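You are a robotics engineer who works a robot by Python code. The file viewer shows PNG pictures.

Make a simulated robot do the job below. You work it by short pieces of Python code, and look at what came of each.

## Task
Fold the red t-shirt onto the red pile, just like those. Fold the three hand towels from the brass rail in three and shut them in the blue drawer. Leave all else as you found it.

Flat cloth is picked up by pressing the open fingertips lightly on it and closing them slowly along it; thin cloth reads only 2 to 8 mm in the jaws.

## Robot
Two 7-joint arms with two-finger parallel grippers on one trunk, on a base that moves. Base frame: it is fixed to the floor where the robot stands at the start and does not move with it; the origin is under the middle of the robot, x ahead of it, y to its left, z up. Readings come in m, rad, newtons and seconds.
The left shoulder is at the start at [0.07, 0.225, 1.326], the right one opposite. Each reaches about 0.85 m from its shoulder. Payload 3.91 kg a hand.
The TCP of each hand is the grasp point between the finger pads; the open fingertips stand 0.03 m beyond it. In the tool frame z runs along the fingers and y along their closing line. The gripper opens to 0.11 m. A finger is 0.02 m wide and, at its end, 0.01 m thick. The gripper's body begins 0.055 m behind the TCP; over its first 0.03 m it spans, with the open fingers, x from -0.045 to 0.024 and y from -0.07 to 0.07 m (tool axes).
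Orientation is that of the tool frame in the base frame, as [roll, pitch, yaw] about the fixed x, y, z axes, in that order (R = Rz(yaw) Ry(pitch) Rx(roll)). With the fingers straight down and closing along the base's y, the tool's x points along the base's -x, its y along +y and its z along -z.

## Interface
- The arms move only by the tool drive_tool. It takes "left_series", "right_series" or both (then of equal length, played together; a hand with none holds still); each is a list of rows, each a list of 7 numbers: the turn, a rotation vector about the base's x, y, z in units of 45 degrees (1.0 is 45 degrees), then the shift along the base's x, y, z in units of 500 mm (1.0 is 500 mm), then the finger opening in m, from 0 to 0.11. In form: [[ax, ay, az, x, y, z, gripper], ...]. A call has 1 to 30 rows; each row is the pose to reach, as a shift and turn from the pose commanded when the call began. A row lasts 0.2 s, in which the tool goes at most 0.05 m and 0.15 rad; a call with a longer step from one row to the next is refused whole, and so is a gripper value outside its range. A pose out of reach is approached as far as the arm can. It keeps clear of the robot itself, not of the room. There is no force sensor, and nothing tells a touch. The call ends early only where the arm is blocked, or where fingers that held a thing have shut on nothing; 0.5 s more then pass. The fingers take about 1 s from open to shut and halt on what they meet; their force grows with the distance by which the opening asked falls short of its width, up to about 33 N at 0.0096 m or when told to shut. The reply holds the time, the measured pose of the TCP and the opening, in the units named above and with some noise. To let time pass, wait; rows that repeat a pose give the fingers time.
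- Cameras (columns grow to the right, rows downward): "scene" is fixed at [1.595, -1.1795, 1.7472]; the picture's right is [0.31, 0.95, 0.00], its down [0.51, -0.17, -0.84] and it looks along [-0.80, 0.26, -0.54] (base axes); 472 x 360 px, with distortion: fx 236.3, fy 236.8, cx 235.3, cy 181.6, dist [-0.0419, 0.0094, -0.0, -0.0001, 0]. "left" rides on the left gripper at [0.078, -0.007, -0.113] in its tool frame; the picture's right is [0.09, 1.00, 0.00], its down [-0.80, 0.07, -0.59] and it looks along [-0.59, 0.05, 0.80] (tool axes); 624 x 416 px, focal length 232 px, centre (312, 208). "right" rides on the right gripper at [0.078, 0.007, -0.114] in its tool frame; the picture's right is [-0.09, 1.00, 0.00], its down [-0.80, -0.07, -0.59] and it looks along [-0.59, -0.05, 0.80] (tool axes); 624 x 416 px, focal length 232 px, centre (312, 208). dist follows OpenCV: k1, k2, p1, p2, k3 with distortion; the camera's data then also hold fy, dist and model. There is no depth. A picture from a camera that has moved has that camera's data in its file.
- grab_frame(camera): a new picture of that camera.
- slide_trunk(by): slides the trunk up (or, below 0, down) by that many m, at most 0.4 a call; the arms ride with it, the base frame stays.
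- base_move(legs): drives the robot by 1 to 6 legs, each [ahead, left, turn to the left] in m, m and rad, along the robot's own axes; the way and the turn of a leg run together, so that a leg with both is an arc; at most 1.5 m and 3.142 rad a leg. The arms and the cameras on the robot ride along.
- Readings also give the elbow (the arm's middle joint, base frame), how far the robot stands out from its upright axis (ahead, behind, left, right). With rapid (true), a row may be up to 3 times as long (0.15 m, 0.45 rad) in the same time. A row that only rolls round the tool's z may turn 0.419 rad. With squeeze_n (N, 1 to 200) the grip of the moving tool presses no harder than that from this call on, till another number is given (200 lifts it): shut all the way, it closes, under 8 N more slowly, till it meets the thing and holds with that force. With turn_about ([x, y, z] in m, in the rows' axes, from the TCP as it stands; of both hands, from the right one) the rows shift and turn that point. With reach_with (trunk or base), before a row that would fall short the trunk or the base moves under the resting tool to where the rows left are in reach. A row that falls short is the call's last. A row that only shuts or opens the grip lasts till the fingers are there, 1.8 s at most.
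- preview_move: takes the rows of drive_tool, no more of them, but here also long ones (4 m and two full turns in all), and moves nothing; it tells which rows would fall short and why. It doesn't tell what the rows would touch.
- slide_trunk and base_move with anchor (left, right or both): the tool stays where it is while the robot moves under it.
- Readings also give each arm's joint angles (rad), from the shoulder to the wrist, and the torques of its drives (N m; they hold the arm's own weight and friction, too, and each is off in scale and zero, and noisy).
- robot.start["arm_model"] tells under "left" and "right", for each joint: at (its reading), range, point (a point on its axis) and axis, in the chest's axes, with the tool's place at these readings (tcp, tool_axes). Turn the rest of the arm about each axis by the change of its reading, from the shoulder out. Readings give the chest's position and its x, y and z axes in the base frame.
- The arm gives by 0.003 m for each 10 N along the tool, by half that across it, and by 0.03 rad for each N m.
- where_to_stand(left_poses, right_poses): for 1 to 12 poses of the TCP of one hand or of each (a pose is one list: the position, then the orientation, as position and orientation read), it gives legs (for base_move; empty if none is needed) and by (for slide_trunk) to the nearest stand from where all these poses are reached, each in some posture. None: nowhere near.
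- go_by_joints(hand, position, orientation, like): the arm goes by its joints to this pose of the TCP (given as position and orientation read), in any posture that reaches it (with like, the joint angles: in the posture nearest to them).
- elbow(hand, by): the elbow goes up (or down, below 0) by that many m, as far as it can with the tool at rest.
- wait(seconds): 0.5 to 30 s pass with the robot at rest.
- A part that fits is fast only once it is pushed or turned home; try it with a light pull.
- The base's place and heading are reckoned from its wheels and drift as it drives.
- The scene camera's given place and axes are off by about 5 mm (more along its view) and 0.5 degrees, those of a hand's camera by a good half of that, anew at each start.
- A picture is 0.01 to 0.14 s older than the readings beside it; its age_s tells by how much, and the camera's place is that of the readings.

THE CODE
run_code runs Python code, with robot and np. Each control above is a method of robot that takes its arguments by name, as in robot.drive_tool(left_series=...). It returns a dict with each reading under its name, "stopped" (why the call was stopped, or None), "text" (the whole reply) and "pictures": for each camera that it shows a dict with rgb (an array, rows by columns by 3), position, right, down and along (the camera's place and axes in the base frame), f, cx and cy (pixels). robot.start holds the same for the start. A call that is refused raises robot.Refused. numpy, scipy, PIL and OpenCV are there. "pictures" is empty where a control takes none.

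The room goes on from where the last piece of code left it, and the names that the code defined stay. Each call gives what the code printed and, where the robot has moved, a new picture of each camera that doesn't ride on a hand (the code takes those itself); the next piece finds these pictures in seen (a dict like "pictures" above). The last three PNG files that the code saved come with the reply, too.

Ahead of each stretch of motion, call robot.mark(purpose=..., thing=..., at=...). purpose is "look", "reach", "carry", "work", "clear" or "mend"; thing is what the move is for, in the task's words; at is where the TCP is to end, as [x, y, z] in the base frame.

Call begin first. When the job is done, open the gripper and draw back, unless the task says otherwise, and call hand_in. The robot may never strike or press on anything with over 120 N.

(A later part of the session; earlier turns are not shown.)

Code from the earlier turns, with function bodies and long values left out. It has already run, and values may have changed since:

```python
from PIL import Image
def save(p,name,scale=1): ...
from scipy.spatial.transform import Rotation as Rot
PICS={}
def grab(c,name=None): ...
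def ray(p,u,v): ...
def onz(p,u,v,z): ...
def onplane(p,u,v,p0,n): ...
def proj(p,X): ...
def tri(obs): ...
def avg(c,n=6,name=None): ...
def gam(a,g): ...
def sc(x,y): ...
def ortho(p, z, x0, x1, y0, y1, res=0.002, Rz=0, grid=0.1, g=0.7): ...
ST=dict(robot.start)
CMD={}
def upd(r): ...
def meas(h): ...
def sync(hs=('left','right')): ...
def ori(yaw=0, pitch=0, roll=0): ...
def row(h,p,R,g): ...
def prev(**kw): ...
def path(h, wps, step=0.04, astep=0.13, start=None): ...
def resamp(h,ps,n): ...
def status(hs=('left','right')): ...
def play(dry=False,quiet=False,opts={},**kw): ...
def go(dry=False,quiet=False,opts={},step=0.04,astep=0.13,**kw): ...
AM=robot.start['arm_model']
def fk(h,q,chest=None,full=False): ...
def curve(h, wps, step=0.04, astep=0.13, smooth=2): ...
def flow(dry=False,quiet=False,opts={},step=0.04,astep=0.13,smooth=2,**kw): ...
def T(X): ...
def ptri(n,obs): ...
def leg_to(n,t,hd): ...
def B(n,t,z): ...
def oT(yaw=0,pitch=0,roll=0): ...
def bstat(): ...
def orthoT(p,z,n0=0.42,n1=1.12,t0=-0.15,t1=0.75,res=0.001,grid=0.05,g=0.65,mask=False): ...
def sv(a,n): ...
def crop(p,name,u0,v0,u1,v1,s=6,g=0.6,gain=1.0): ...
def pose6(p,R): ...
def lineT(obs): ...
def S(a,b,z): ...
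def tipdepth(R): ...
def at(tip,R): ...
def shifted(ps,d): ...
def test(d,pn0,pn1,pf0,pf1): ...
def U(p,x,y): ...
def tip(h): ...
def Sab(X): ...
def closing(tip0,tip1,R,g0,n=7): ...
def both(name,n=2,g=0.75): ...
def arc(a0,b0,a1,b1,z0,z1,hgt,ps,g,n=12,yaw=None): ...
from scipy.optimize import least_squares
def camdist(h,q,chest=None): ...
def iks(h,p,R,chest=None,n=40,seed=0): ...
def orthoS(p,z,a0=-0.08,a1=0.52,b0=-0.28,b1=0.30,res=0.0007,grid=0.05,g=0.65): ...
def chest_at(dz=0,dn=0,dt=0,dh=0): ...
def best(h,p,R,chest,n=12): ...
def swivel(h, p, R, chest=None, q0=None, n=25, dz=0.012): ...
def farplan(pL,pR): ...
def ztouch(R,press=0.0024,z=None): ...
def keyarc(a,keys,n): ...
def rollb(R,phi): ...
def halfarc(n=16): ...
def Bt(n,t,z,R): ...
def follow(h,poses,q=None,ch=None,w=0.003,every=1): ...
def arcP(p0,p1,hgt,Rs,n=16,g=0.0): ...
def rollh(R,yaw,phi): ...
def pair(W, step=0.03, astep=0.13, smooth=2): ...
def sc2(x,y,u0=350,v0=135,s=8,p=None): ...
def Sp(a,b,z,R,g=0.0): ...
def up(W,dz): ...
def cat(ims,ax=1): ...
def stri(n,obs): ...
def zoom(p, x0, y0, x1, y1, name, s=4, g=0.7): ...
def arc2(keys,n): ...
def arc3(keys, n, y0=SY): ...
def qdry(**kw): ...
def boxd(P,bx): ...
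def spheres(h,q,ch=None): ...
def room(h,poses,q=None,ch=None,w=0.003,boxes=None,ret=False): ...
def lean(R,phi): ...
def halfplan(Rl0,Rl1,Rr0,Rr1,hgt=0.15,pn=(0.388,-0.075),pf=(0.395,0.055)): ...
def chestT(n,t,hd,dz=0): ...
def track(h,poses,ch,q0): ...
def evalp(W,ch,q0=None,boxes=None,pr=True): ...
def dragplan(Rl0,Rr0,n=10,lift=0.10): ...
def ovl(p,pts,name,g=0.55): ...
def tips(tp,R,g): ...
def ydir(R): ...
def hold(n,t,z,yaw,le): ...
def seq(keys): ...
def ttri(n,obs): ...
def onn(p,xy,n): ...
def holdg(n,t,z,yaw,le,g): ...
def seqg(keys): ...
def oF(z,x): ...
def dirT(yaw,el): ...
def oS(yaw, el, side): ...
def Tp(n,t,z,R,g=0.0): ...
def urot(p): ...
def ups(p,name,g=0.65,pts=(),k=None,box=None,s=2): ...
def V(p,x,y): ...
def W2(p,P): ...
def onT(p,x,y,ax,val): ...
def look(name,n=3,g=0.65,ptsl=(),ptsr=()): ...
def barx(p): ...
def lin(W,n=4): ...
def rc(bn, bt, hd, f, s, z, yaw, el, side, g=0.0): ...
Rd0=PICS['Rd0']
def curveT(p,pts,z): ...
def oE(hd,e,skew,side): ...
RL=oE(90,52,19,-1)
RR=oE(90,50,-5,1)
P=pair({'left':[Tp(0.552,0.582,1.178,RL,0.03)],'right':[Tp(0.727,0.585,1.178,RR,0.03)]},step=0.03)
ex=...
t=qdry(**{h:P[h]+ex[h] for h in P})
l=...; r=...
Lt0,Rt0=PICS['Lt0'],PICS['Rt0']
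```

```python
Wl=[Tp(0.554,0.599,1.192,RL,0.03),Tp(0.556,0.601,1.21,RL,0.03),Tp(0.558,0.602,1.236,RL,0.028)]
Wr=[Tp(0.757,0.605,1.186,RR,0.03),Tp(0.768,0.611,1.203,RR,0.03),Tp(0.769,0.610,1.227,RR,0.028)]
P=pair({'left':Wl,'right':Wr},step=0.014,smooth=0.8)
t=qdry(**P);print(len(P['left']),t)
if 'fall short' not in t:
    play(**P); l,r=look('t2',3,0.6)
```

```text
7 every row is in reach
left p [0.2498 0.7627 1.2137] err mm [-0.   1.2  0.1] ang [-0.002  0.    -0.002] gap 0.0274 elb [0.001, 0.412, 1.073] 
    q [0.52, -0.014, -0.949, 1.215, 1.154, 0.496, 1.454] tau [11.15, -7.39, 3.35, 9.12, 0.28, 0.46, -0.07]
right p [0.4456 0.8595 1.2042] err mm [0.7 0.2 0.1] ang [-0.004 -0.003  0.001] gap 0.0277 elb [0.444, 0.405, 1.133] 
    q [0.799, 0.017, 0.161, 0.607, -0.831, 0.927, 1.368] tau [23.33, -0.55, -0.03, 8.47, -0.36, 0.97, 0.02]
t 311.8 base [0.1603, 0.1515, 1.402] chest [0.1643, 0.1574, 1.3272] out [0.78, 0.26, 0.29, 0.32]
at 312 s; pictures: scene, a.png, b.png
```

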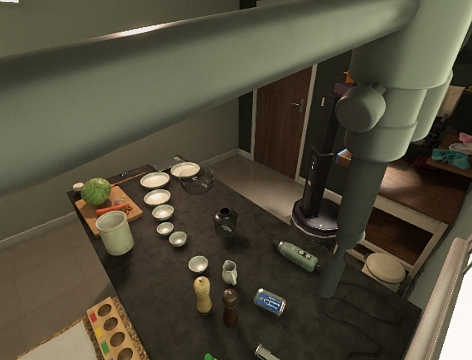

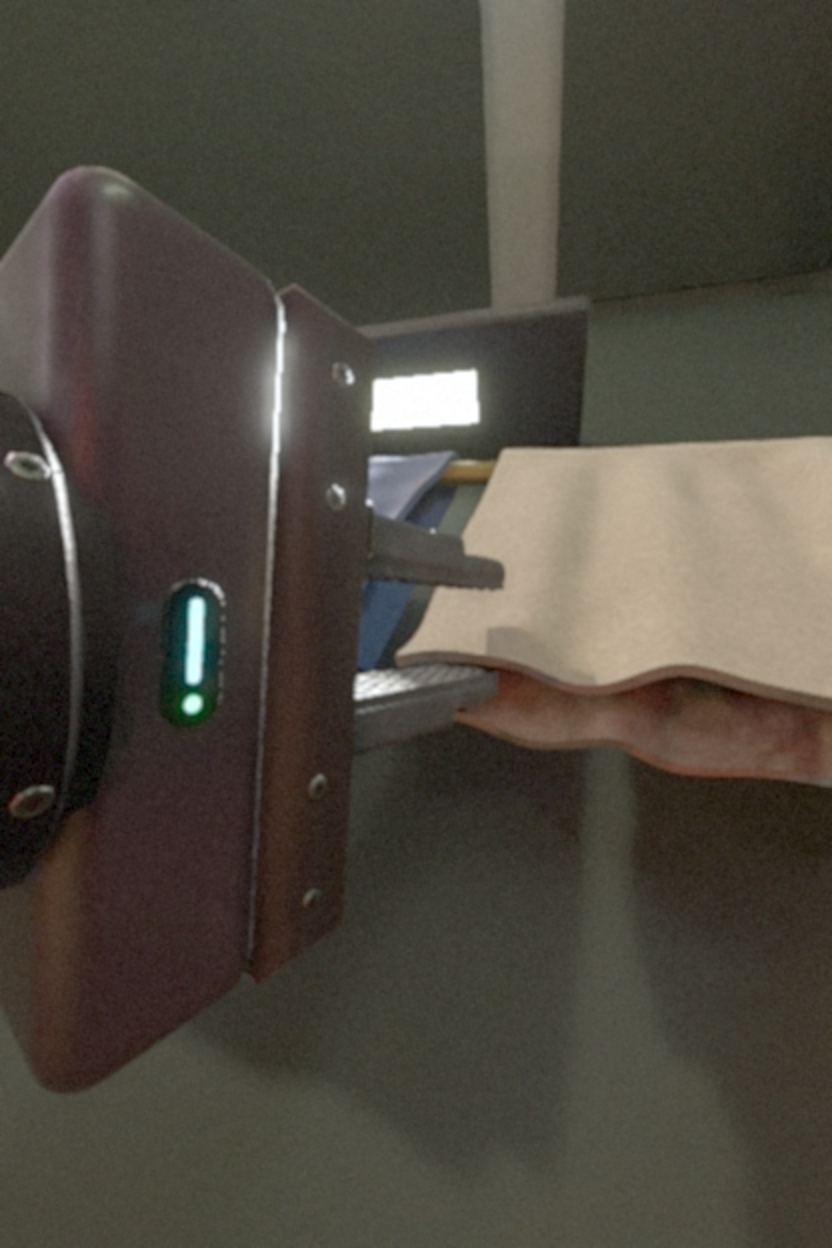

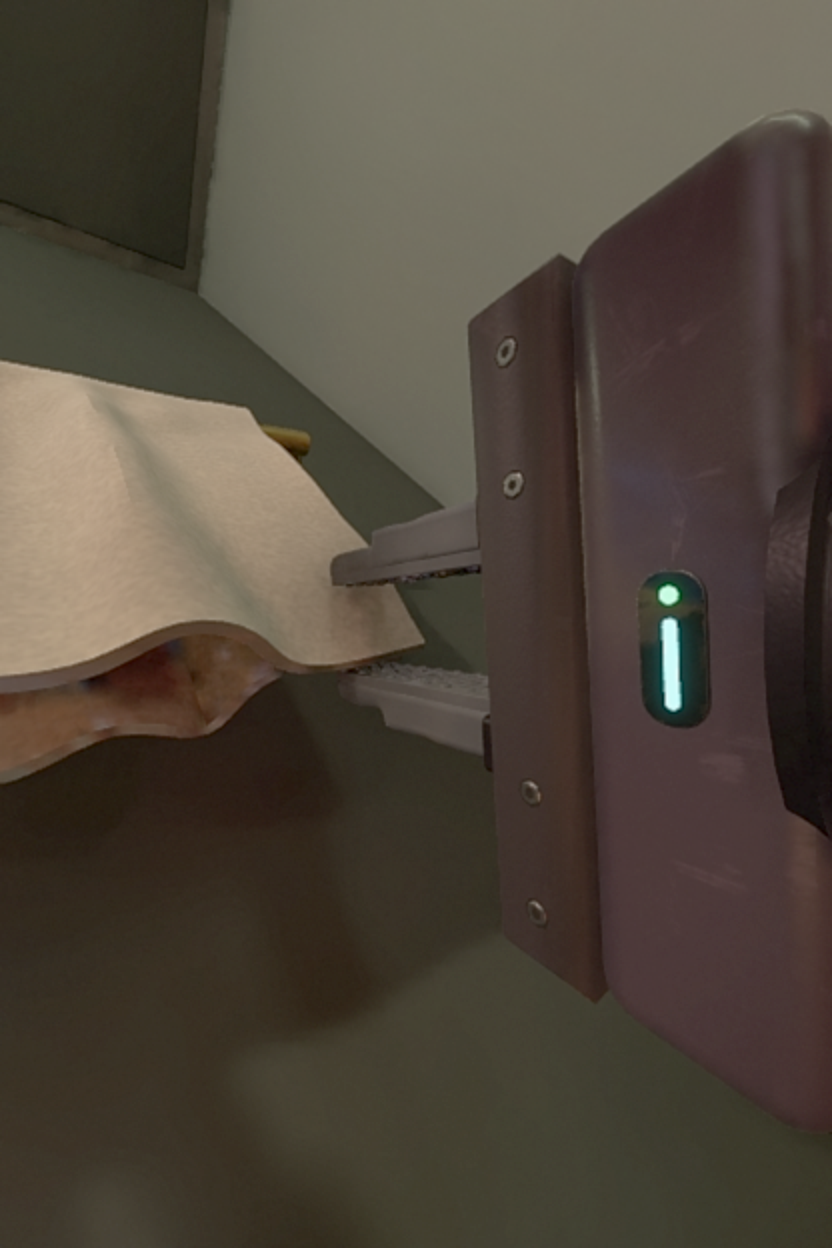

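```python
robot.mark(purpose='reach',thing='beige hand towel',at=[float(x) for x in CMD['left'][0]])
play(left=[Tp(0.558,0.602,1.238,RL,0.014),Tp(0.558,0.602,1.240,RL,0.0)][1:],right=[Tp(0.769,0.610,1.230,RR,0.0)])
def two(n,t,z,hd,e,w=0.109,sl=12,sr=4,g=0.0):
    c,s=np.cos(np.radians(hd)),np.sin(np.radians(hd))
    return {'left':Tp(n-s*w,t+c*w,z,oE(hd,e,sl,-1),g),'right':Tp(n+s*w,t-c*w,z,oE(hd,e,sr,1),g)}
def twos(keys,step=0.035,smooth=2,**kw):
    hs=[two(*k[:5],**{**kw,**(k[5] if len(k)>5 else {})}) for k in keys]
    return pair({h:[x[h] for x in hs] for h in ('left','right')},step=step,smooth=smooth)
P=twos([(0.652,0.565,1.255,86,38,dict(sl=19,sr=0,w=0.107)),(0.625,0.51,1.30,76,22,dict(sl=18,sr=3)),(0.59,0.465,1.35,68,6,dict(sl=16,sr=6))])
t=qdry(**P);print(len(P['left']),t);room('left',P['left']);room('right',P['right']);Q=evalp({h:P[h][::2]+P[h][-1:] for h in P},None);print({h:Q[h][-1].round(2) for h in Q})
l,r=look('t3',2,0.6)
```

```text
left p [0.2499 0.7622 1.2179] err mm [0.1 0.7 0.3] ang [-0.002  0.    -0.002] gap 0.003 elb [-0.001, 0.413, 1.073] 
    q [0.522, -0.009, -0.953, 1.232, 1.148, 0.483, 1.442] tau [11.92, -7.7, 3.31, 8.62, 0.42, 0.46, -0.08]
right p [0.4456 0.8595 1.2072] err mm [0.7 0.2 0.1] ang [ 0.001 -0.002  0.   ] gap 0.0034 elb [0.444, 0.406, 1.133] 
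    q [0.801, 0.016, 0.164, 0.614, -0.833, 0.923, 1.368] tau [22.5, -0.93, 0.4, 8.55, -0.38, 0.82, 0.03]
t 313.2 base [0.1603, 0.1515, 1.402] chest [0.1642, 0.1575, 1.3272] out [0.78, 0.26, 0.29, 0.32]
8 every row is in reach
left {'towels': (0.038, 'hand', 0)}
right {'shelf': (0.038, 'hand', 0), 'towels': (0.057, 'hand', 0)}
   left err 0.0 @ 3 cam 0.11 {'towels': (0.038, 'hand', 0)}
   right err 0.0001 @ 0 cam 0.11 {'shelf': (0.038, 'hand', 0)}
   arms (np.float64(0.052), 'cam', 'cam', 0)
{'left': array([ 0.38, -0.16, -0.95,  2.3 ,  1.27, -0.62,  0.68]), 'right': array([ 0.32, -0.02,  0.36,  2.34, -1.  , -0.73,  2.28])}
at 314 s; pictures: scene, a.png, b.png
```

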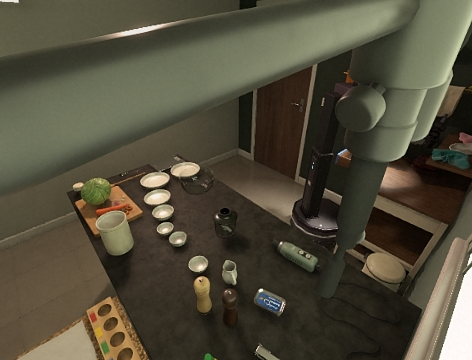

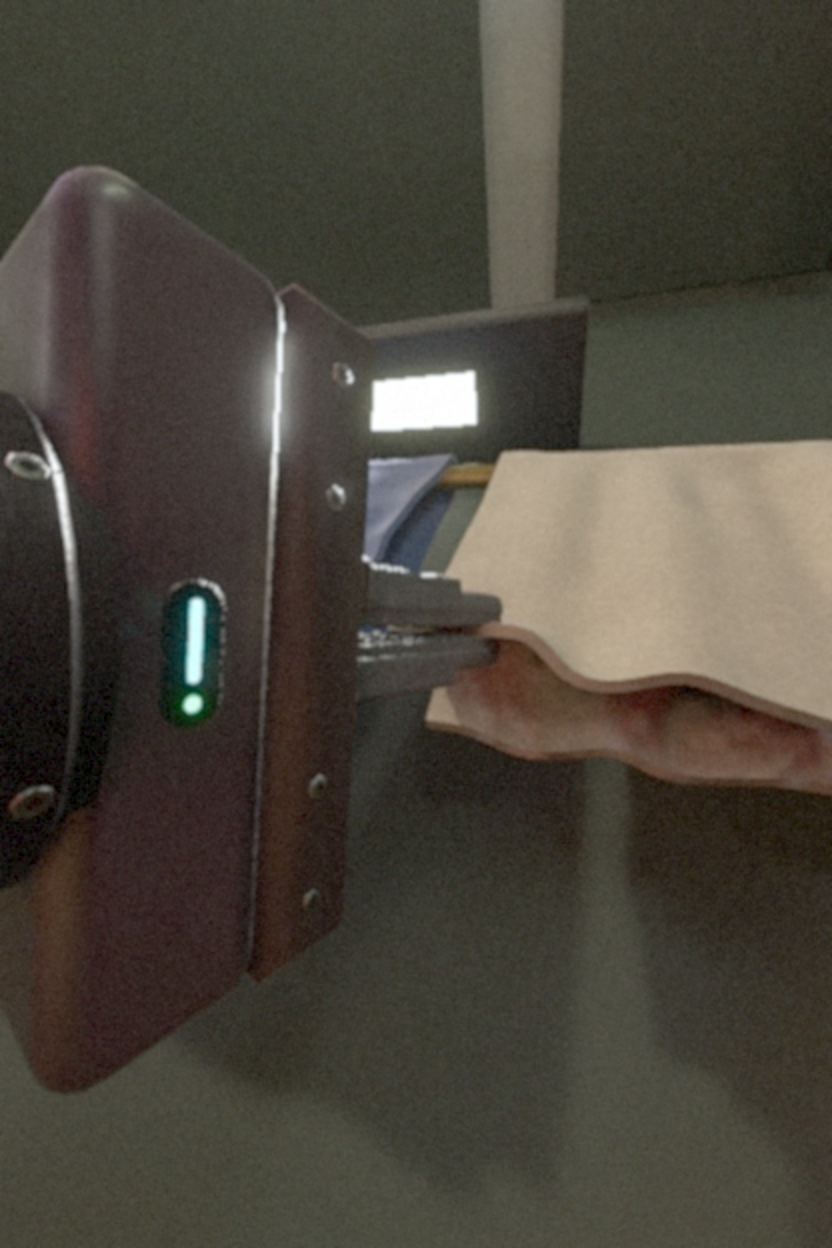

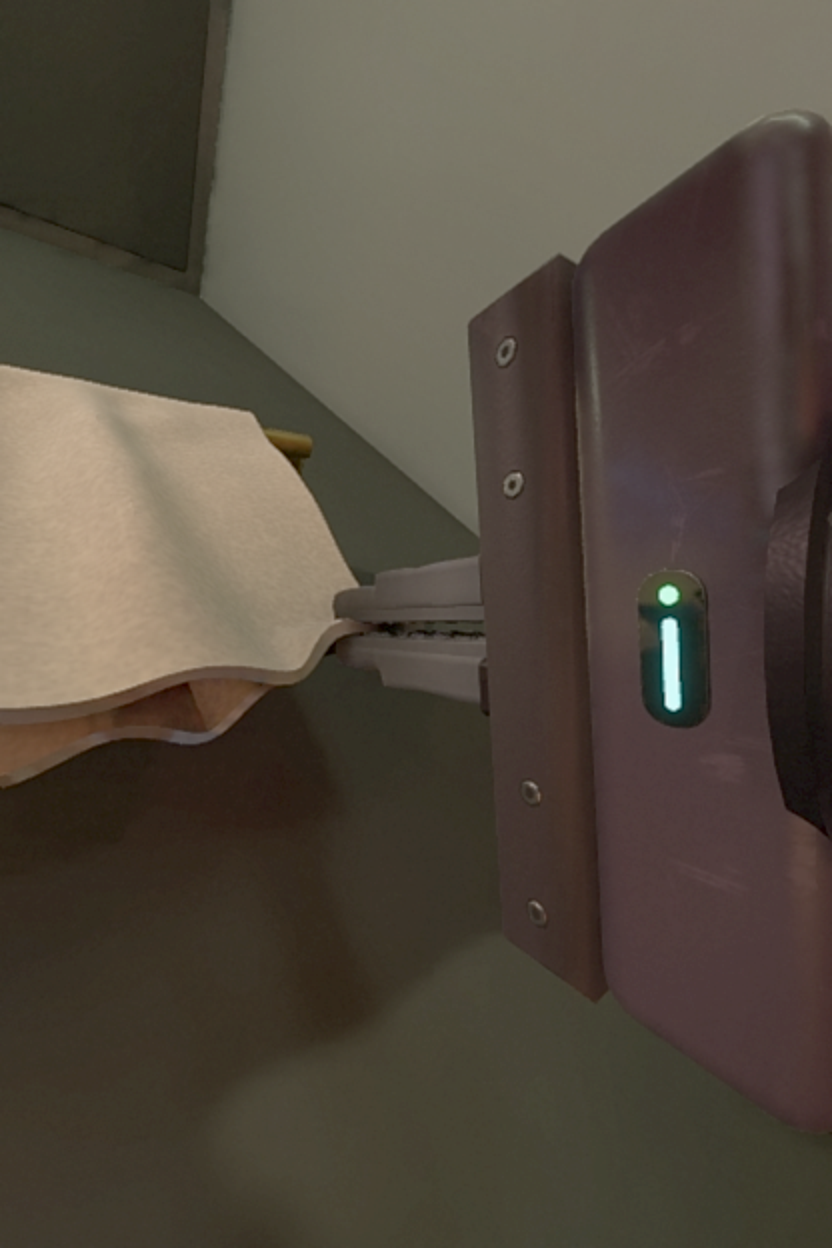

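```python
for bs in [(0.13,0.08,8,0),(0.15,0.08,5,0),(0.14,0.08,5,0.05)]:
    ch=chestT(*bs); print(bs)
    keys=[(0.68,0.09,1.35,18,5),(0.76,0.10,1.29,0,-15),(0.62,0.10,1.10,0,-35),(0.45,0.10,0.95,0,-50),(0.52,0.10,0.92,0,-75),(0.60,0.10,0.83,0,-95),(0.70,0.10,0.87,0,-90),(0.775,0.10,0.80,0,-82),(0.63,0.10,0.93,0,-60),(0.48,0.10,0.83,0,-35),(0.47,0.10,0.81,0,-30),(0.50,0.10,1.0,0,-45)]
    hs=[two(*k) for k in keys]; W={h:lin([x[h] for x in hs],2) for h in ('left','right')}
    Q2=evalp(W,ch,{h:Q[h][-1] for h in Q})
    for h in Q2: print('     ',h,[Q2[h][i].round(1).tolist() for i in (2,6,10,14,20)],[T(fk(h,Q2[h][i],ch,True)[2][3]).round(2).tolist() for i in (6,14,20)])
```

```text
(0.13, 0.08, 8, 0)
   left err 0.0012 @ 22 cam 0.11 {}
   right err 0.02 @ 6 cam 0.11 {}
   arms (np.float64(0.049), 'cam', 'cam', 22)
      left [[0.4, -0.4, -0.2, 2.0, 0.1, -1.2, 1.3], [-0.9, -0.0, -0.3, 2.5, -0.0, -0.9, 1.4], [0.2, -0.2, -0.1, 1.4, 0.1, -1.7, 1.5], [0.9, -0.2, 0.1, 0.3, 0.0, -1.1, 1.5], [-0.8, -0.0, -0.1, 1.9, -0.2, -0.1, 1.4]] [[-0.05, 0.27, 1.12], [0.41, 0.28, 1.16], [-0.03, 0.27, 1.1]]
      right [[0.6, 0.5, -0.4, 2.2, 0.0, -1.4, 2.2], [1.3, 0.8, -2.5, 2.5, 0.9, -1.5, 3.0], [0.3, 0.1, -0.5, 1.4, 1.3, -1.9, 0.9], [0.6, -0.2, 0.2, 0.8, 0.7, -1.2, 1.0], [-0.8, 0.1, -0.5, 1.9, 0.6, 0.0, 1.6]] [[0.47, -0.3, 1.25], [0.41, -0.04, 1.1], [0.04, -0.2, 1.1]]
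(0.15, 0.08, 5, 0)
   left err 0.023 @ 22 cam 0.11 {'towels': (0.021, 'upper', 6)}
   right err 0.0237 @ 6 cam 0.11 {}
   arms (np.float64(0.038), 'cam', 'cam', 5)
      left [[0.4, -0.4, -0.2, 2.1, 0.2, -1.2, 1.1], [-0.3, 1.0, -1.0, 2.5, 0.7, -0.9, 2.1], [0.1, -0.2, -0.1, 1.5, 0.0, -1.7, 1.6], [0.6, -0.2, 0.1, 0.7, -0.0, -1.2, 1.5], [-0.9, -0.1, -0.1, 1.9, -0.2, -0.0, 1.4]] [[0.14, 0.55, 1.15], [0.4, 0.27, 1.1], [-0.01, 0.27, 1.12]]
      right [[0.6, 0.5, -0.5, 2.2, 0.1, -1.4, 2.3], [1.3, 0.7, -2.5, 2.5, 0.9, -1.5, 3.0], [0.2, 0.1, -0.6, 1.4, 1.3, -1.9, 0.9], [0.6, -0.3, 0.1, 0.9, 0.7, -1.2, 1.0], [-0.8, 0.2, -0.6, 1.8, 0.7, 0.0, 1.7]] [[0.48, -0.3, 1.25], [0.41, -0.04, 1.1], [0.05, -0.21, 1.1]]
(0.14, 0.08, 5, 0.05)
   left err 0.0031 @ 14 cam 0.11 {}
   right err 0.0003 @ 2 cam 0.11 {}
   arms (np.float64(0.051), 'cam', 'cam', 1)
      left [[0.2, -0.4, -0.1, 2.1, -0.0, -1.1, 1.3], [-1.0, -0.2, -0.1, 2.4, -0.2, -0.7, 1.4], [0.2, -0.2, -0.0, 1.3, 0.0, -1.6, 1.5], [0.9, -0.2, 0.1, 0.1, -0.0, -0.9, 1.5], [-0.7, -0.1, -0.0, 1.7, -0.3, 0.1, 1.4]] [[-0.04, 0.23, 1.2], [0.44, 0.28, 1.21], [0.01, 0.26, 1.14]]
      right [[0.4, 0.2, -0.6, 2.2, 0.9, -1.1, 1.3], [-0.4, 0.6, -1.1, 2.3, 1.3, -0.8, 1.5], [0.1, -0.1, -0.2, 1.4, 0.7, -1.6, 1.2], [0.6, -0.2, 0.1, 0.6, 0.3, -1.1, 1.4], [-0.7, 0.1, -0.5, 1.7, 0.5, 0.1, 1.7]] [[0.16, -0.3, 1.13], [0.42, -0.07, 1.15], [0.05, -0.18, 1.14]]
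at 314 s; pictures: none, as the robot has not moved
```

```python
robot.mark(purpose='carry',thing='beige hand towel (off the rail to the table)',at=[float(x) for x in two(0.70,0.10,1.33,5,0)['left'][0]])
play(**P,quiet=True)
r_=robot.base_move(legs=[leg_to(0.145,0.08,7)]); print(r_['stopped']); upd(r_); sync(); status(); bstat()
l,r=look('t4',1,0.7); S1=avg('scene',1); crop(S1,'c.png',330,40,472,240,s=5,g=0.55)
```

```text
None
left p [0.5055 0.4066 1.3474] err mm [0. 0. 0.] ang [0. 0. 0.] gap 0.0029 elb [0.194, 0.401, 1.07] 
    q [0.49, -0.093, -1.009, 2.281, 1.398, -0.668, 0.703] tau [7.55, -8.32, 1.96, 5.46, -1.52, 0.6, -0.04]
right p [0.6622 0.2399 1.3477] err mm [0. 0. 0.] ang [0. 0. 0.] gap 0.003 elb [0.38, 0.005, 1.047] 
    q [0.293, 0.079, 0.328, 2.353, -0.946, -0.705, 2.346] tau [11.34, 0.71, 0.77, 5.44, 1.47, 0.91, 0.01]
t 320.8 base [0.098, 0.1317, 0.539] chest [0.1032, 0.135, 1.3274] out [0.57, 0.26, 0.28, 0.37]
base T [0.1445 0.0779 0.    ] 5.882425157551374
left T [0.63   0.1549 1.3474] elbow T [0.3453 0.2814 1.07  ]
right T [ 0.7015 -0.0624  1.3477] elbow T [ 0.3465 -0.1561  1.047 ]
at 323 s; pictures: scene, a.png, b.png, c.png
```

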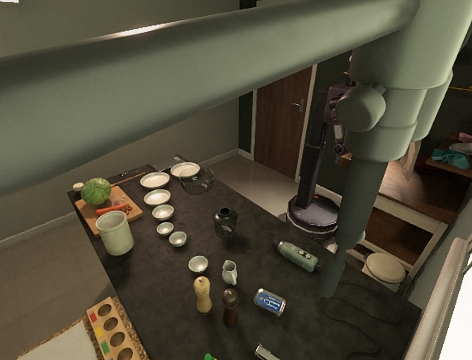

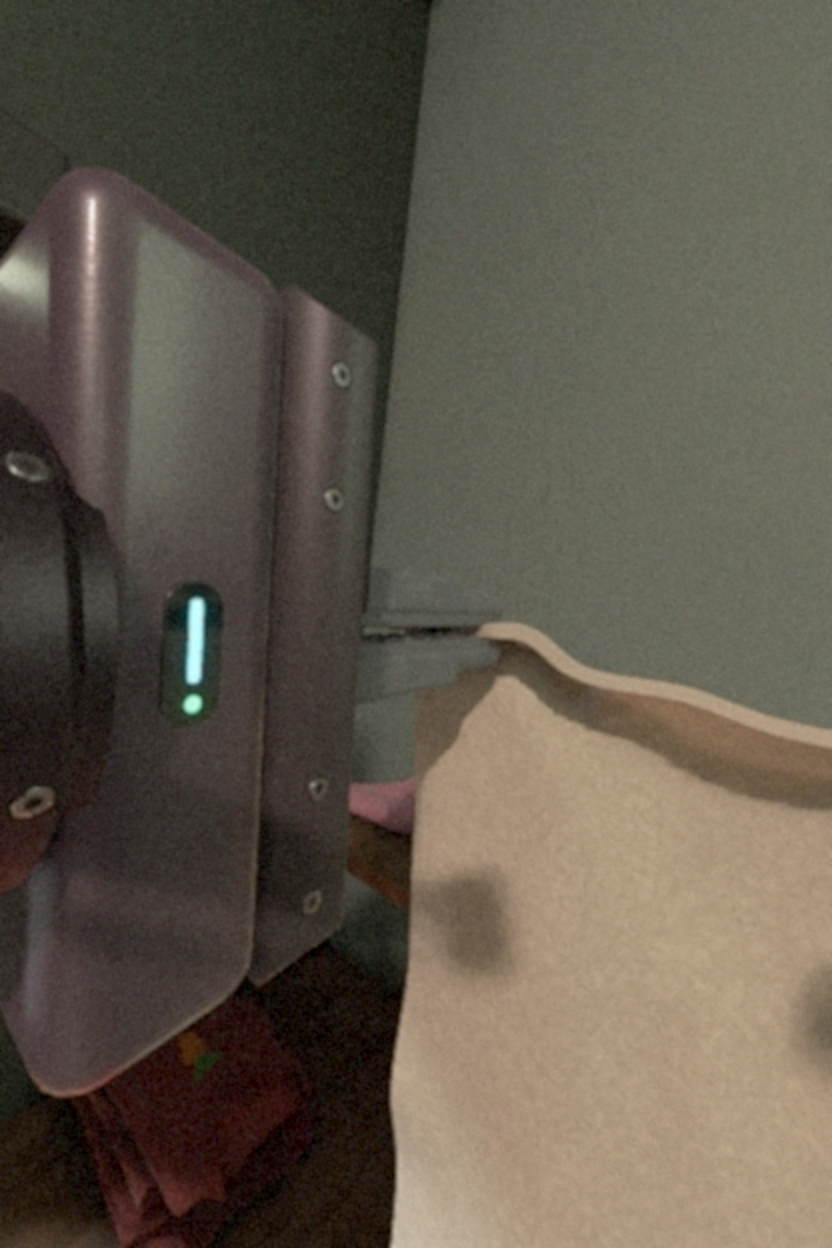

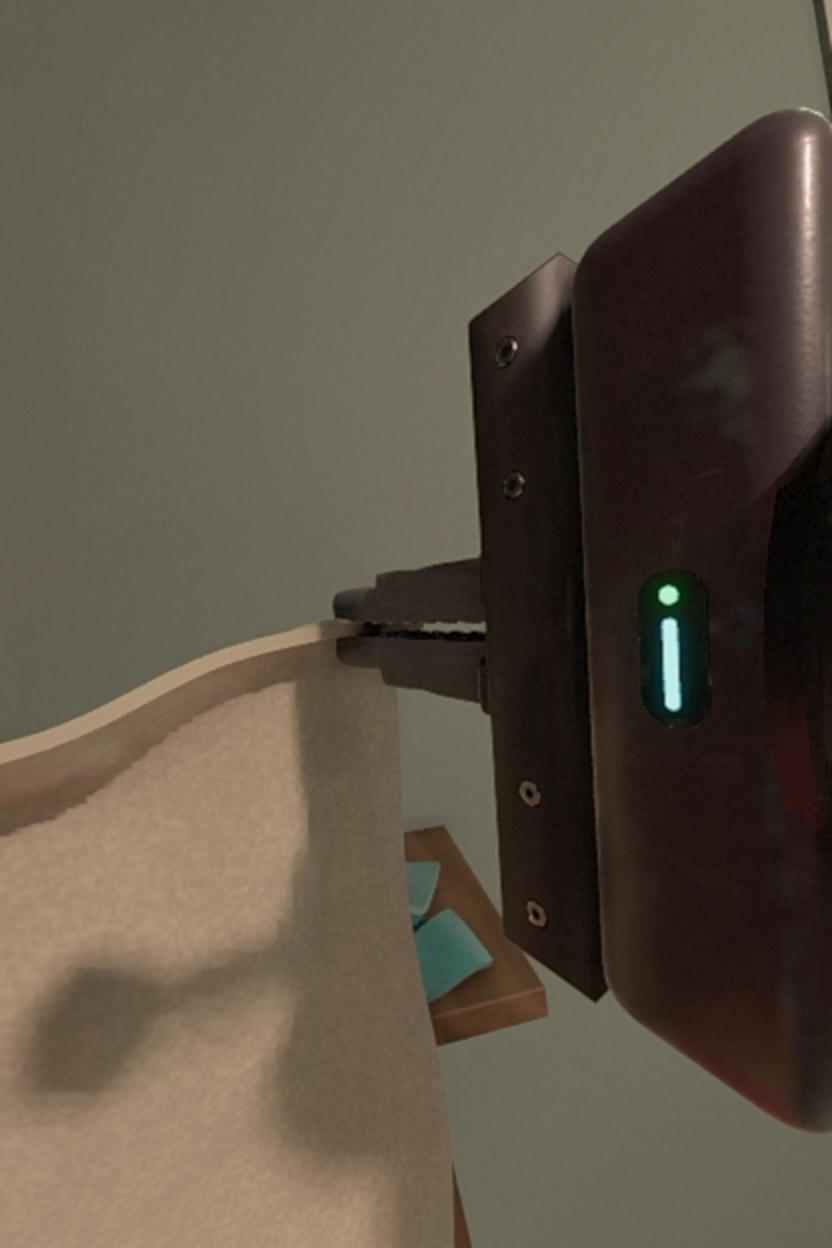

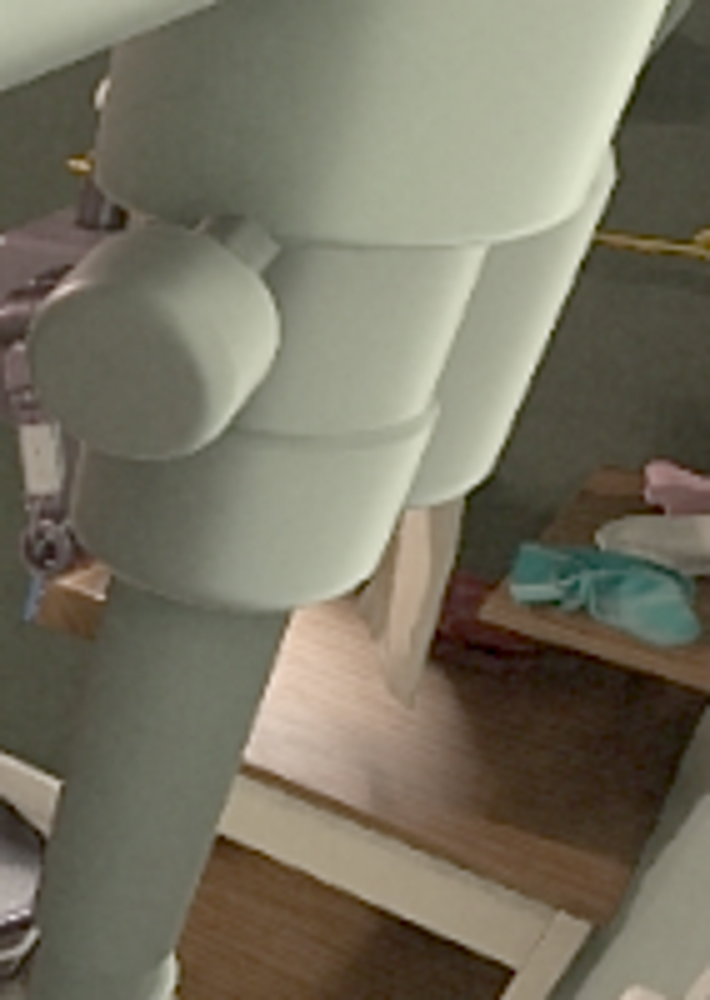

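```python
WT=0.113
P=twos([(0.73,0.085,1.335,7,-12,dict(sl=14,sr=7)),(0.765,0.10,1.285,0,-32,dict(sl=12,sr=7))],w=WT,step=0.025)
nxt=twos([(0.765,0.10,1.285,0,-32),(0.62,0.10,1.10,0,-42),(0.47,0.10,0.93,0,-58),(0.52,0.10,0.91,0,-75),(0.60,0.10,0.83,0,-95)],w=WT,step=0.07,sl=12,sr=7)
t=qdry(**P);print(len(P['left']),t);room('left',P['left']);room('right',P['right']);print(qdry(**nxt))
if 'fall short' not in t:
    play(**P); l,r=look('t5',1,0.6); S1=avg('scene',1); crop(S1,'c.png',370,125,472,225,s=8,g=0.55)
```

```text
6 every row is in reach
left {}
right {}
left hand would fall short: row 4, 11, 12, 13, 14 (row 4: the arm would meet the robot's body; short by 0.019 m and 0.105 rad; another posture of the arm reaches the last pose; with reach_with the robot looks for a place from which the rows are in reach)
right hand would fall short: row 4, 5, 6, 7, 8, 9, 10, 11, 12, 13, 14, 15, 16, 17, 18 (row 4: the arm would meet the robot's body; short by 0.008 m and 0.07 rad; another posture of the arm reaches the last pose; with reach_with the robot looks for a place from which the rows are in reach)
left p [0.5769 0.5121 1.3004] err mm [-1.2  0.6 -0.2] ang [ 0.001 -0.002  0.001] gap 0.0029 elb [0.248, 0.439, 1.121] 
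    q [0.745, -0.106, -0.412, 1.918, 1.105, -1.66, 0.782] tau [12.57, -5.08, 1.33, 5.74, -0.65, 0.34, -0.16]
right p [0.6767 0.2981 1.3016] err mm [-0.8  0.6  0.8] ang [-0.001 -0.     0.003] gap 0.003 elb [0.404, 0.127, 1.101] 
    q [0.623, -0.211, 0.079, 2.1, -0.846, -1.744, 2.309] tau [16.33, -2.11, -1.74, 4.57, 0.55, 1.0, 0.04]
t 327.4 base [0.0979, 0.1318, 0.539] chest [0.1033, 0.136, 1.3271] out [0.64, 0.26, 0.28, 0.29]
at 329 s; pictures: scene, a.png, b.png, c.png
```

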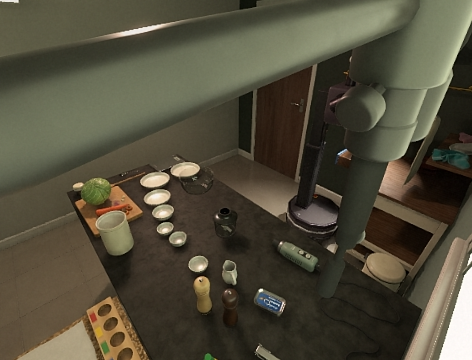

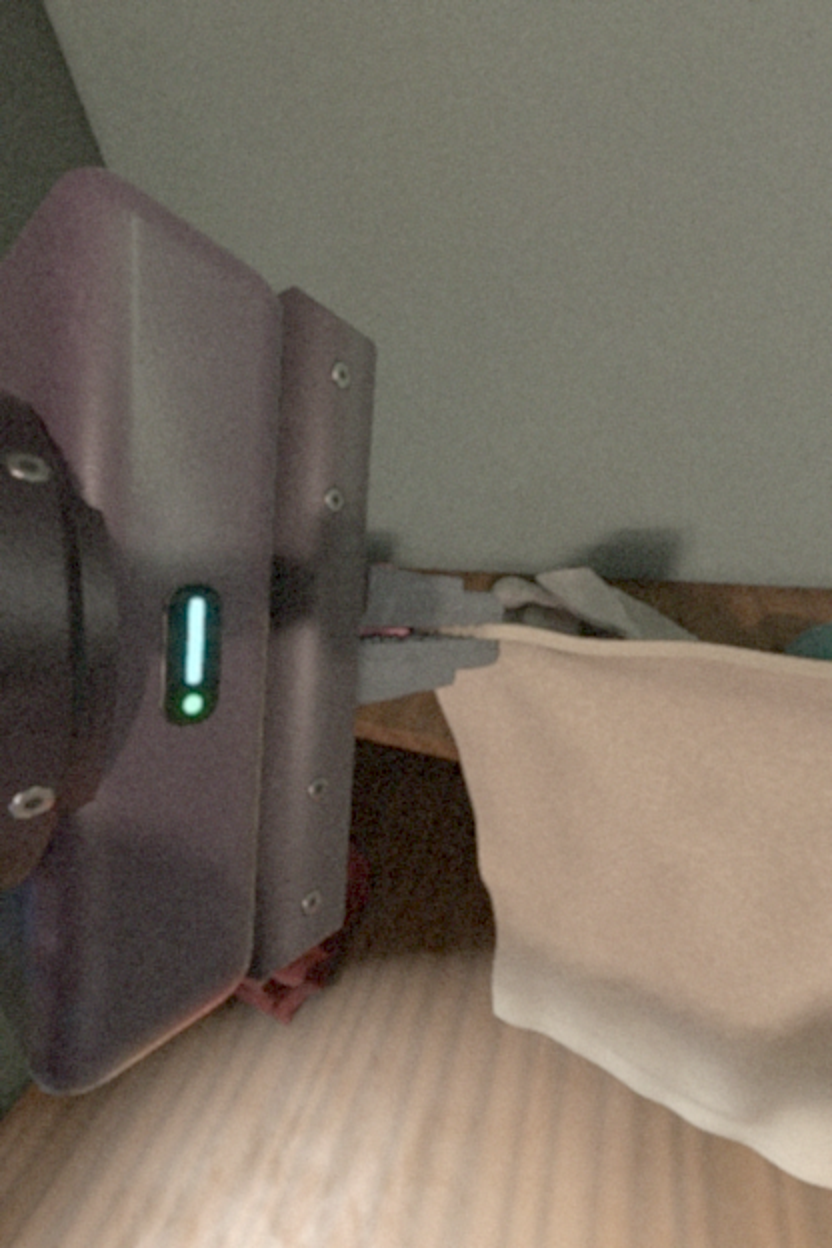

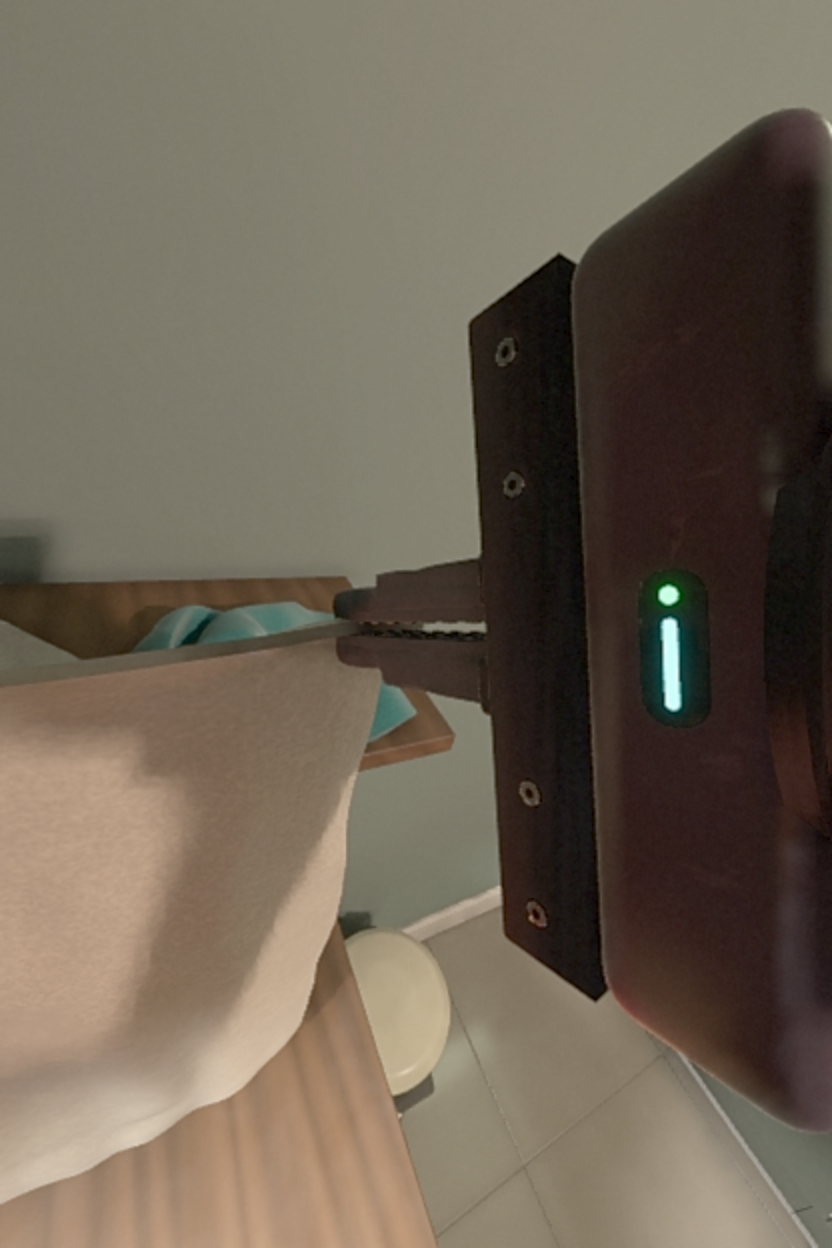

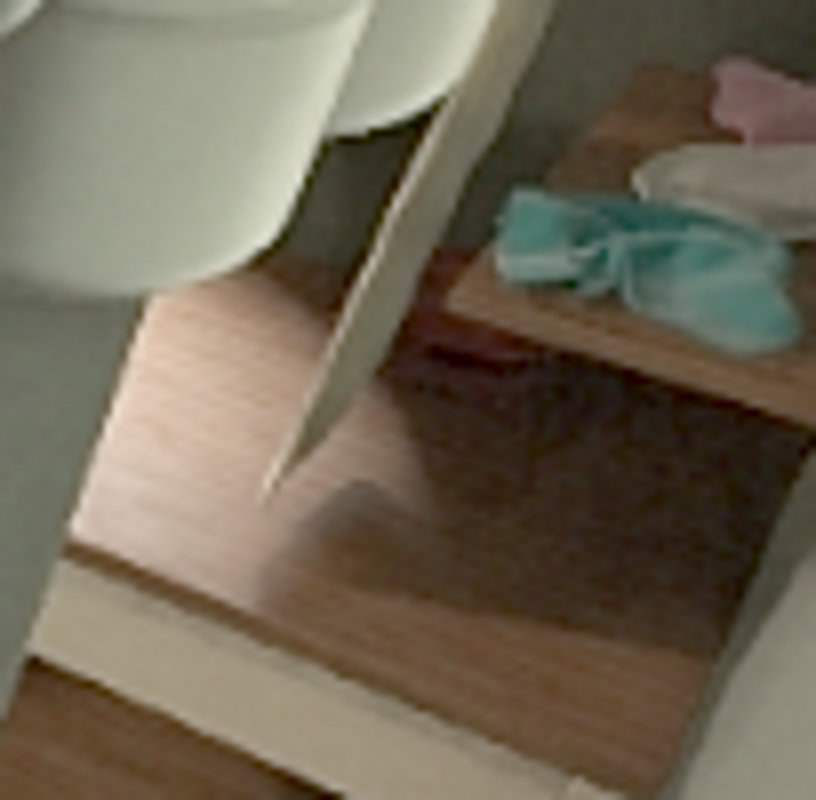

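```python
ims=[];ts=[]
for i in range(8):
    r_=robot.grab_frame(camera='left'); p=r_['pictures']['left']; ts.append(r_.get('t'))
    ims.append(ups(p,None,0.6,k=3)[850:1248,350:832][::2,::2])
Image.fromarray(np.r_[np.concatenate(ims[:4],1),np.concatenate(ims[4:],1)]).save('a.png'); print(ts)
```

```text
[None, None, None, None, None, None, None, None]
at 330 s; pictures: a.png
```

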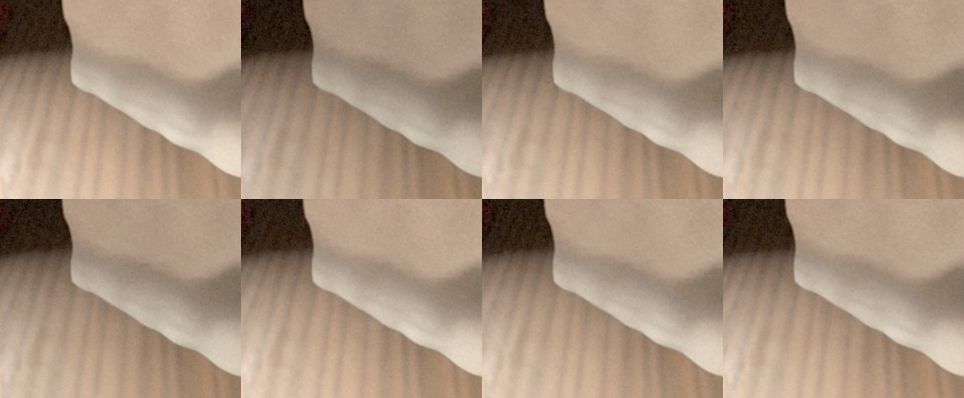

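```python
print('table right edge',onT(r,341,925,'z',0.80),onT(r,437,1246,'z',0.80),'shelf corner',onT(r,454,736,'z',1.127))
print('pile low hem',onT(l,286,1024,'z',0.801))
for z in (0.84,0.85):
    print(z,[onT(l,*xy,'z',z)[:2].round(3).tolist() for xy in [(494,1016),(540,1030),(700,1125),(830,1186)]],[onT(r,*xy,'z',z)[:2].round(3).tolist() for xy in [(0,1203),(140,1143),(235,1095),(303,1022)]])
ttri('right corner',[V(r,303,1022),(S1,370+262/8-.5,125+505/8-.5)])
ttri('left corner',[V(l,494,1016),(S1,370+372/8-.5,125+392/8-.5)])
def tst(keys,step=0.05,**kw):
    P=twos(keys,step=step,**kw); t=qdry(**P); print(len(P['left']),t[:700]); return P
P=tst([(0.755,0.10,1.235,0,-32),(0.62,0.10,1.07,0,-35),(0.48,0.10,0.92,0,-48),(0.47,0.10,0.90,0,-60),(0.53,0.10,0.90,0,-78),(0.60,0.10,0.83,0,-92)],w=WT,sl=12,sr=7)
```

```text
table right edge [ 0.8682 -0.1055  0.8   ] [ 0.6285 -0.0973  0.8   ] shelf corner [ 0.8306 -0.1415  1.127 ]
pile low hem [0.7155 0.4483 0.801 ]
0.84 [[0.785, 0.246], [0.79, 0.205], [0.775, 0.084], [0.775, 0.008]] [[0.776, 0.17], [0.768, 0.09], [0.765, 0.025], [0.789, -0.036]]
0.85 [[0.782, 0.244], [0.787, 0.205], [0.773, 0.086], [0.772, 0.011]] [[0.773, 0.167], [0.765, 0.089], [0.763, 0.025], [0.786, -0.035]]
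right corner [ 0.776 -0.032  0.871] [[-2.5, 1.1], [0.7, 0.1]]
left corner [0.782 0.243 0.873] [[-4.4, -0.1], [-0.9, -0.0]]
16 left hand would fall short: row 2, 3, 4, 5, 6, 7, 8, 9, 10, 11, 12, 16 (row 2: the arm would meet the robot's body; short by 0.008 m and 0.0 rad; another posture of the arm reaches the last pose; with reach_with the robot looks for a place from which the rows are in reach)
right hand would fall short: row 8, 9, 12 (row 8: joint 3, 7 at its end (1 is at the shoulder); short by 0.025 m and 0.017 rad; another posture of the arm reaches the last pose; with reach_with the robot looks for a place from which the rows are in reach)
at 330 s; pictures: scene
```

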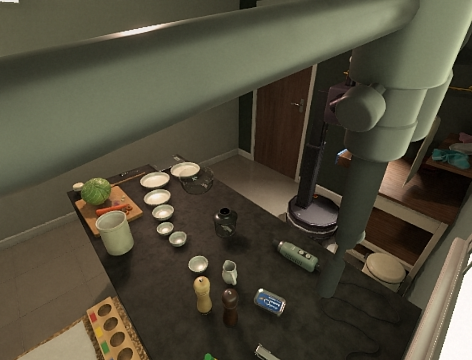

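```python
for sl,sr,es in [(20,15,(-28,-30,-45,-58)),(22,18,(-22,-20,-35,-50)),(18,12,(-22,-15,-30,-45)),(18,12,(-30,-45,-65,-72))]:
    print(sl,sr,es)
    P=tst([(0.755,0.10,1.235,0,es[0]),(0.62,0.10,1.07,0,es[1]),(0.48,0.10,0.92,0,es[2]),(0.47,0.10,0.90,0,es[3]),(0.53,0.10,0.90,0,-75),(0.60,0.10,0.83,0,-90)],w=WT,sl=sl,sr=sr)
follow('left',P['left'],every=3);follow('right',P['right'],every=3)
```

```text
20 15 (-28, -30, -45, -58)
16 left hand would fall short: row 1, 2, 3, 4, 5, 6, 7, 8, 9, 10, 11, 12, 13, 14, 16 (row 1: the arm would meet the robot's body; short by 0.018 m and 0.035 rad; another posture of the arm reaches the last pose; with reach_with the robot looks for a place from which the rows are in reach)
right hand would fall short: row 14, 15, 16 (row 14: the arm would meet the robot's body; short by 0.022 m and 0.087 rad; another posture of the arm reaches the last pose; with reach_with the robot looks for a place from which the rows are in reach)
22 18 (-22, -20, -35, -50)
19 left hand would fall short: row 1, 2, 3, 4, 5, 6, 7, 8, 9, 10, 11, 12, 13, 14, 15, 16, 17, 18, 19 (row 1: the arm would meet the robot's body; short by 0.015 m and 0.052 rad; another posture of the arm reaches the last pose; with reach_with the robot looks for a place from which the rows are in reach)
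right hand would fall short: row 2, 3, 4, 5, 6, 17, 18, 19 (row 2: the arm would meet the robot's body; short by 0.011 m and 0.035 rad; another posture of the arm reaches the last pose; with reach_with the robot looks for a place from which the rows are in reach)
18 12 (-22, -15, -30, -45)
19 left hand would fall short: row 1, 2, 3, 4, 5, 6, 7, 8, 9, 10, 11, 12, 13, 14, 15, 16, 19 (row 1: the arm would meet the robot's body; short by 0.018 m and 0.052 rad; another posture of the arm reaches the last pose; with reach_with the robot looks for a place from which the rows are in reach)
right hand would fall short: row 17 (row 17: the arm would meet the robot's body; short by 0.011 m and 0.052 rad; another posture of the arm reaches the last pose; with reach_with the robot looks for a place from which the rows are in reach)
18 12 (-30, -45, -65, -72)
14 left hand would fall short: row 2, 3, 4, 5, 6, 7, 8, 9, 10, 14 (row 2: the arm would meet the robot's body; short by 0.031 m and 0.035 rad; another posture of the arm reaches the last pose; with reach_with the robot looks for a place from which the rows are in reach)
right hand would fall short: row 13 (row 13: the arm would meet the robot's body; short by 0.031 m and 0.07 rad; another posture of the arm reaches the last pose; with reach_with the robot looks for a place from which the rows are in reach)
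   [0.72 0.22 1.26] [ 0.57 -0.27 -0.29  1.99  1.07 -1.57  0.6 ] elb [0.37 0.24 1.09] cam 0.11 e 0.0001
   [0.64 0.22 1.14] [ 0.14 -0.31 -0.31  2.22  1.09 -1.53  0.46] elb [0.26 0.22 1.05] cam 0.11 e 0.0
   [0.55 0.22 1.03] [-0.26 -0.36 -0.33  2.33  1.13 -1.45  0.3 ] elb [0.15 0.19 1.05] cam 0.109 e 0.0
   [0.48 0.22 0.94] [-0.35 -0.31 -0.31  2.22  1.47 -1.49  0.05] elb [0.13 0.2  1.05] cam 0.109 e 0.0001
   [0.56 0.22 0.89] [ 0.06 -0.14 -0.3   1.69  1.34 -1.74  0.42] elb [0.23 0.27 1.03] cam 0.11 e 0.0
   [0.6  0.22 0.86] [ 0.22 -0.23 -0.17  1.39  1.26 -1.71  0.43] elb [0.28 0.25 1.05] cam 0.11 e 0.0
   [ 0.72 -0.02  1.26] [ 0.47 -0.21  0.1   2.17 -0.88 -1.63  2.31] elb [ 0.38 -0.06  1.07] cam 0.11 e 0.0
   [ 0.64 -0.02  1.14] [ 0.01 -0.2   0.09  2.38 -0.96 -1.49  2.39] elb [ 0.26 -0.08  1.03] cam 0.11 e 0.0
   [ 0.55 -0.02  1.03] [-0.36  0.17 -0.04  2.47 -0.9  -1.32  2.71] elb [ 0.16 -0.2   1.04] cam 0.11 e 0.0001
   [ 0.48 -0.02  0.94] [-0.54  0.22 -0.08  2.37 -0.89 -1.27  2.77] elb [ 0.12 -0.22  1.07] cam 0.11 e 0.0001
   [ 0.56 -0.02  0.89] [-0.14 -0.33  0.24  1.91 -0.95 -1.64  2.3 ] elb [ 0.21 -0.05  1.04] cam 0.11 e 0.0
   [ 0.6  -0.02  0.86] [ 0.04 -0.29  0.29  1.65 -0.89 -1.68  2.28] elb [ 0.26 -0.06  1.04] cam 0.11 e 0.0
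at 330 s; pictures: scene
```

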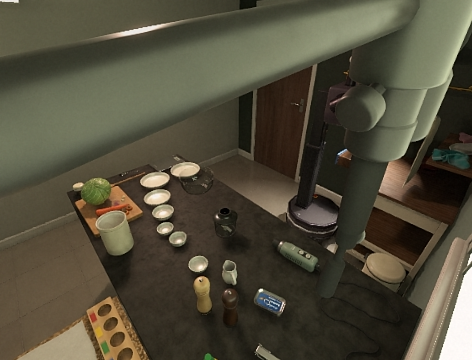

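```python
def selfm(h,p,R,ch=None,q=None,n=14,ds=0.12):
    q0=np.array(ST[h+'_joint angles'] if q is None else q,float); lo,hi=np.array(AM[h]['range']).T; Rm=R.as_matrix(); out=[]
    def f(x):
        P,M=fk(h,x,ch); return np.r_[P-p,0.2*Rot.from_matrix(M@Rm.T).as_rotvec()]
    for sg in (-1,1):
        q=q0.copy(); prev=None; o=[]
        for i in range(n):
            J=np.array([(f(q+1e-5*e)-f(q))/1e-5 for e in np.eye(7)]).T; v=np.linalg.svd(J)[2][-1]
            if prev is None: v*=sg*np.sign(v[2])
            elif v@prev<0: v=-v
            prev=v; qq=q+ds*v*2
            q=least_squares(lambda x:np.r_[f(x),0.002*(x-qq)],qq,max_nfev=20).x
            if (q<lo).any() or (q>hi).any(): break
            o.append(q.copy())
        out=(o[::-1]+[q0]) if sg<0 else out+o
    return out
for h in ('left','right'):
    print(h,'now',T(np.array(ST[h+'_elbow'])).round(2))
    for q in selfm(h,*CMD[h][:2]): print('   ',q.round(2),T(fk(h,q,None,True)[2][3]).round(2))
```

```text
left now [0.41 0.29 1.12]
    [ 0.79 -0.09 -0.44  1.87  1.29 -1.68  0.64] [0.42 0.3  1.13]
    [ 0.74 -0.11 -0.41  1.92  1.1  -1.66  0.78] [0.41 0.29 1.12]
    [ 0.71 -0.15 -0.35  1.93  0.91 -1.63  0.9 ] [0.4  0.28 1.11]
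    [ 0.67 -0.18 -0.31  1.95  0.72 -1.62  1.03] [0.4  0.27 1.11]
    [ 0.64 -0.2  -0.27  1.96  0.53 -1.61  1.16] [0.39 0.27 1.1 ]
    [ 0.62 -0.22 -0.22  1.97  0.34 -1.6   1.29] [0.39 0.26 1.1 ]
    [ 0.61 -0.25 -0.17  1.98  0.15 -1.6   1.43] [0.38 0.25 1.1 ]
    [ 0.6  -0.28 -0.12  1.98 -0.04 -1.6   1.56] [0.38 0.24 1.1 ]
    [ 0.6  -0.31 -0.06  1.98 -0.23 -1.6   1.69] [0.38 0.24 1.1 ]
    [ 0.61 -0.33 -0.01  1.97 -0.42 -1.61  1.82] [0.38 0.23 1.11]
    [ 0.63 -0.36  0.05  1.96 -0.61 -1.61  1.95] [0.39 0.22 1.11]
    [ 0.66 -0.39  0.11  1.94 -0.8  -1.62  2.08] [0.39 0.22 1.12]
right now [ 0.42 -0.06  1.1 ]
    [ 0.96  0.45 -0.8   2.02  1.42 -1.86  1.09] [ 0.49 -0.23  1.18]
    [ 0.88  0.4  -0.7   2.04  1.25 -1.81  1.16] [ 0.48 -0.22  1.16]
    [ 0.81  0.35 -0.61  2.06  1.07 -1.77  1.25] [ 0.47 -0.21  1.14]
    [ 0.75  0.3  -0.53  2.08  0.89 -1.74  1.34] [ 0.46 -0.19  1.13]
    [ 0.7   0.25 -0.46  2.1   0.7  -1.72  1.45] [ 0.45 -0.18  1.11]
    [ 0.65  0.2  -0.39  2.11  0.51 -1.7   1.55] [ 0.44 -0.17  1.1 ]
    [ 0.62  0.15 -0.32  2.12  0.32 -1.69  1.66] [ 0.43 -0.16  1.1 ]
    [ 0.6   0.1  -0.25  2.12  0.12 -1.69  1.77] [ 0.43 -0.14  1.09]
    [ 0.59  0.04 -0.19  2.13 -0.07 -1.69  1.89] [ 0.42 -0.13  1.09]
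    [ 0.58 -0.01 -0.12  2.12 -0.27 -1.69  2.  ] [ 0.42 -0.11  1.09]
    [ 0.59 -0.07 -0.06  2.11 -0.46 -1.7   2.11] [ 0.42 -0.1   1.09]
    [ 0.6  -0.13  0.01  2.1  -0.65 -1.72  2.22] [ 0.42 -0.08  1.09]
    [ 0.62 -0.21  0.08  2.1  -0.85 -1.74  2.31] [ 0.42 -0.06  1.1 ]
    [ 0.66 -0.27  0.14  2.07 -1.03 -1.76  2.42] [ 0.42 -0.04  1.11]
    [ 0.69 -0.35  0.22  2.04 -1.22 -1.8   2.51] [ 0.43 -0.02  1.12]
at 330 s; pictures: none, as the robot has not moved
```

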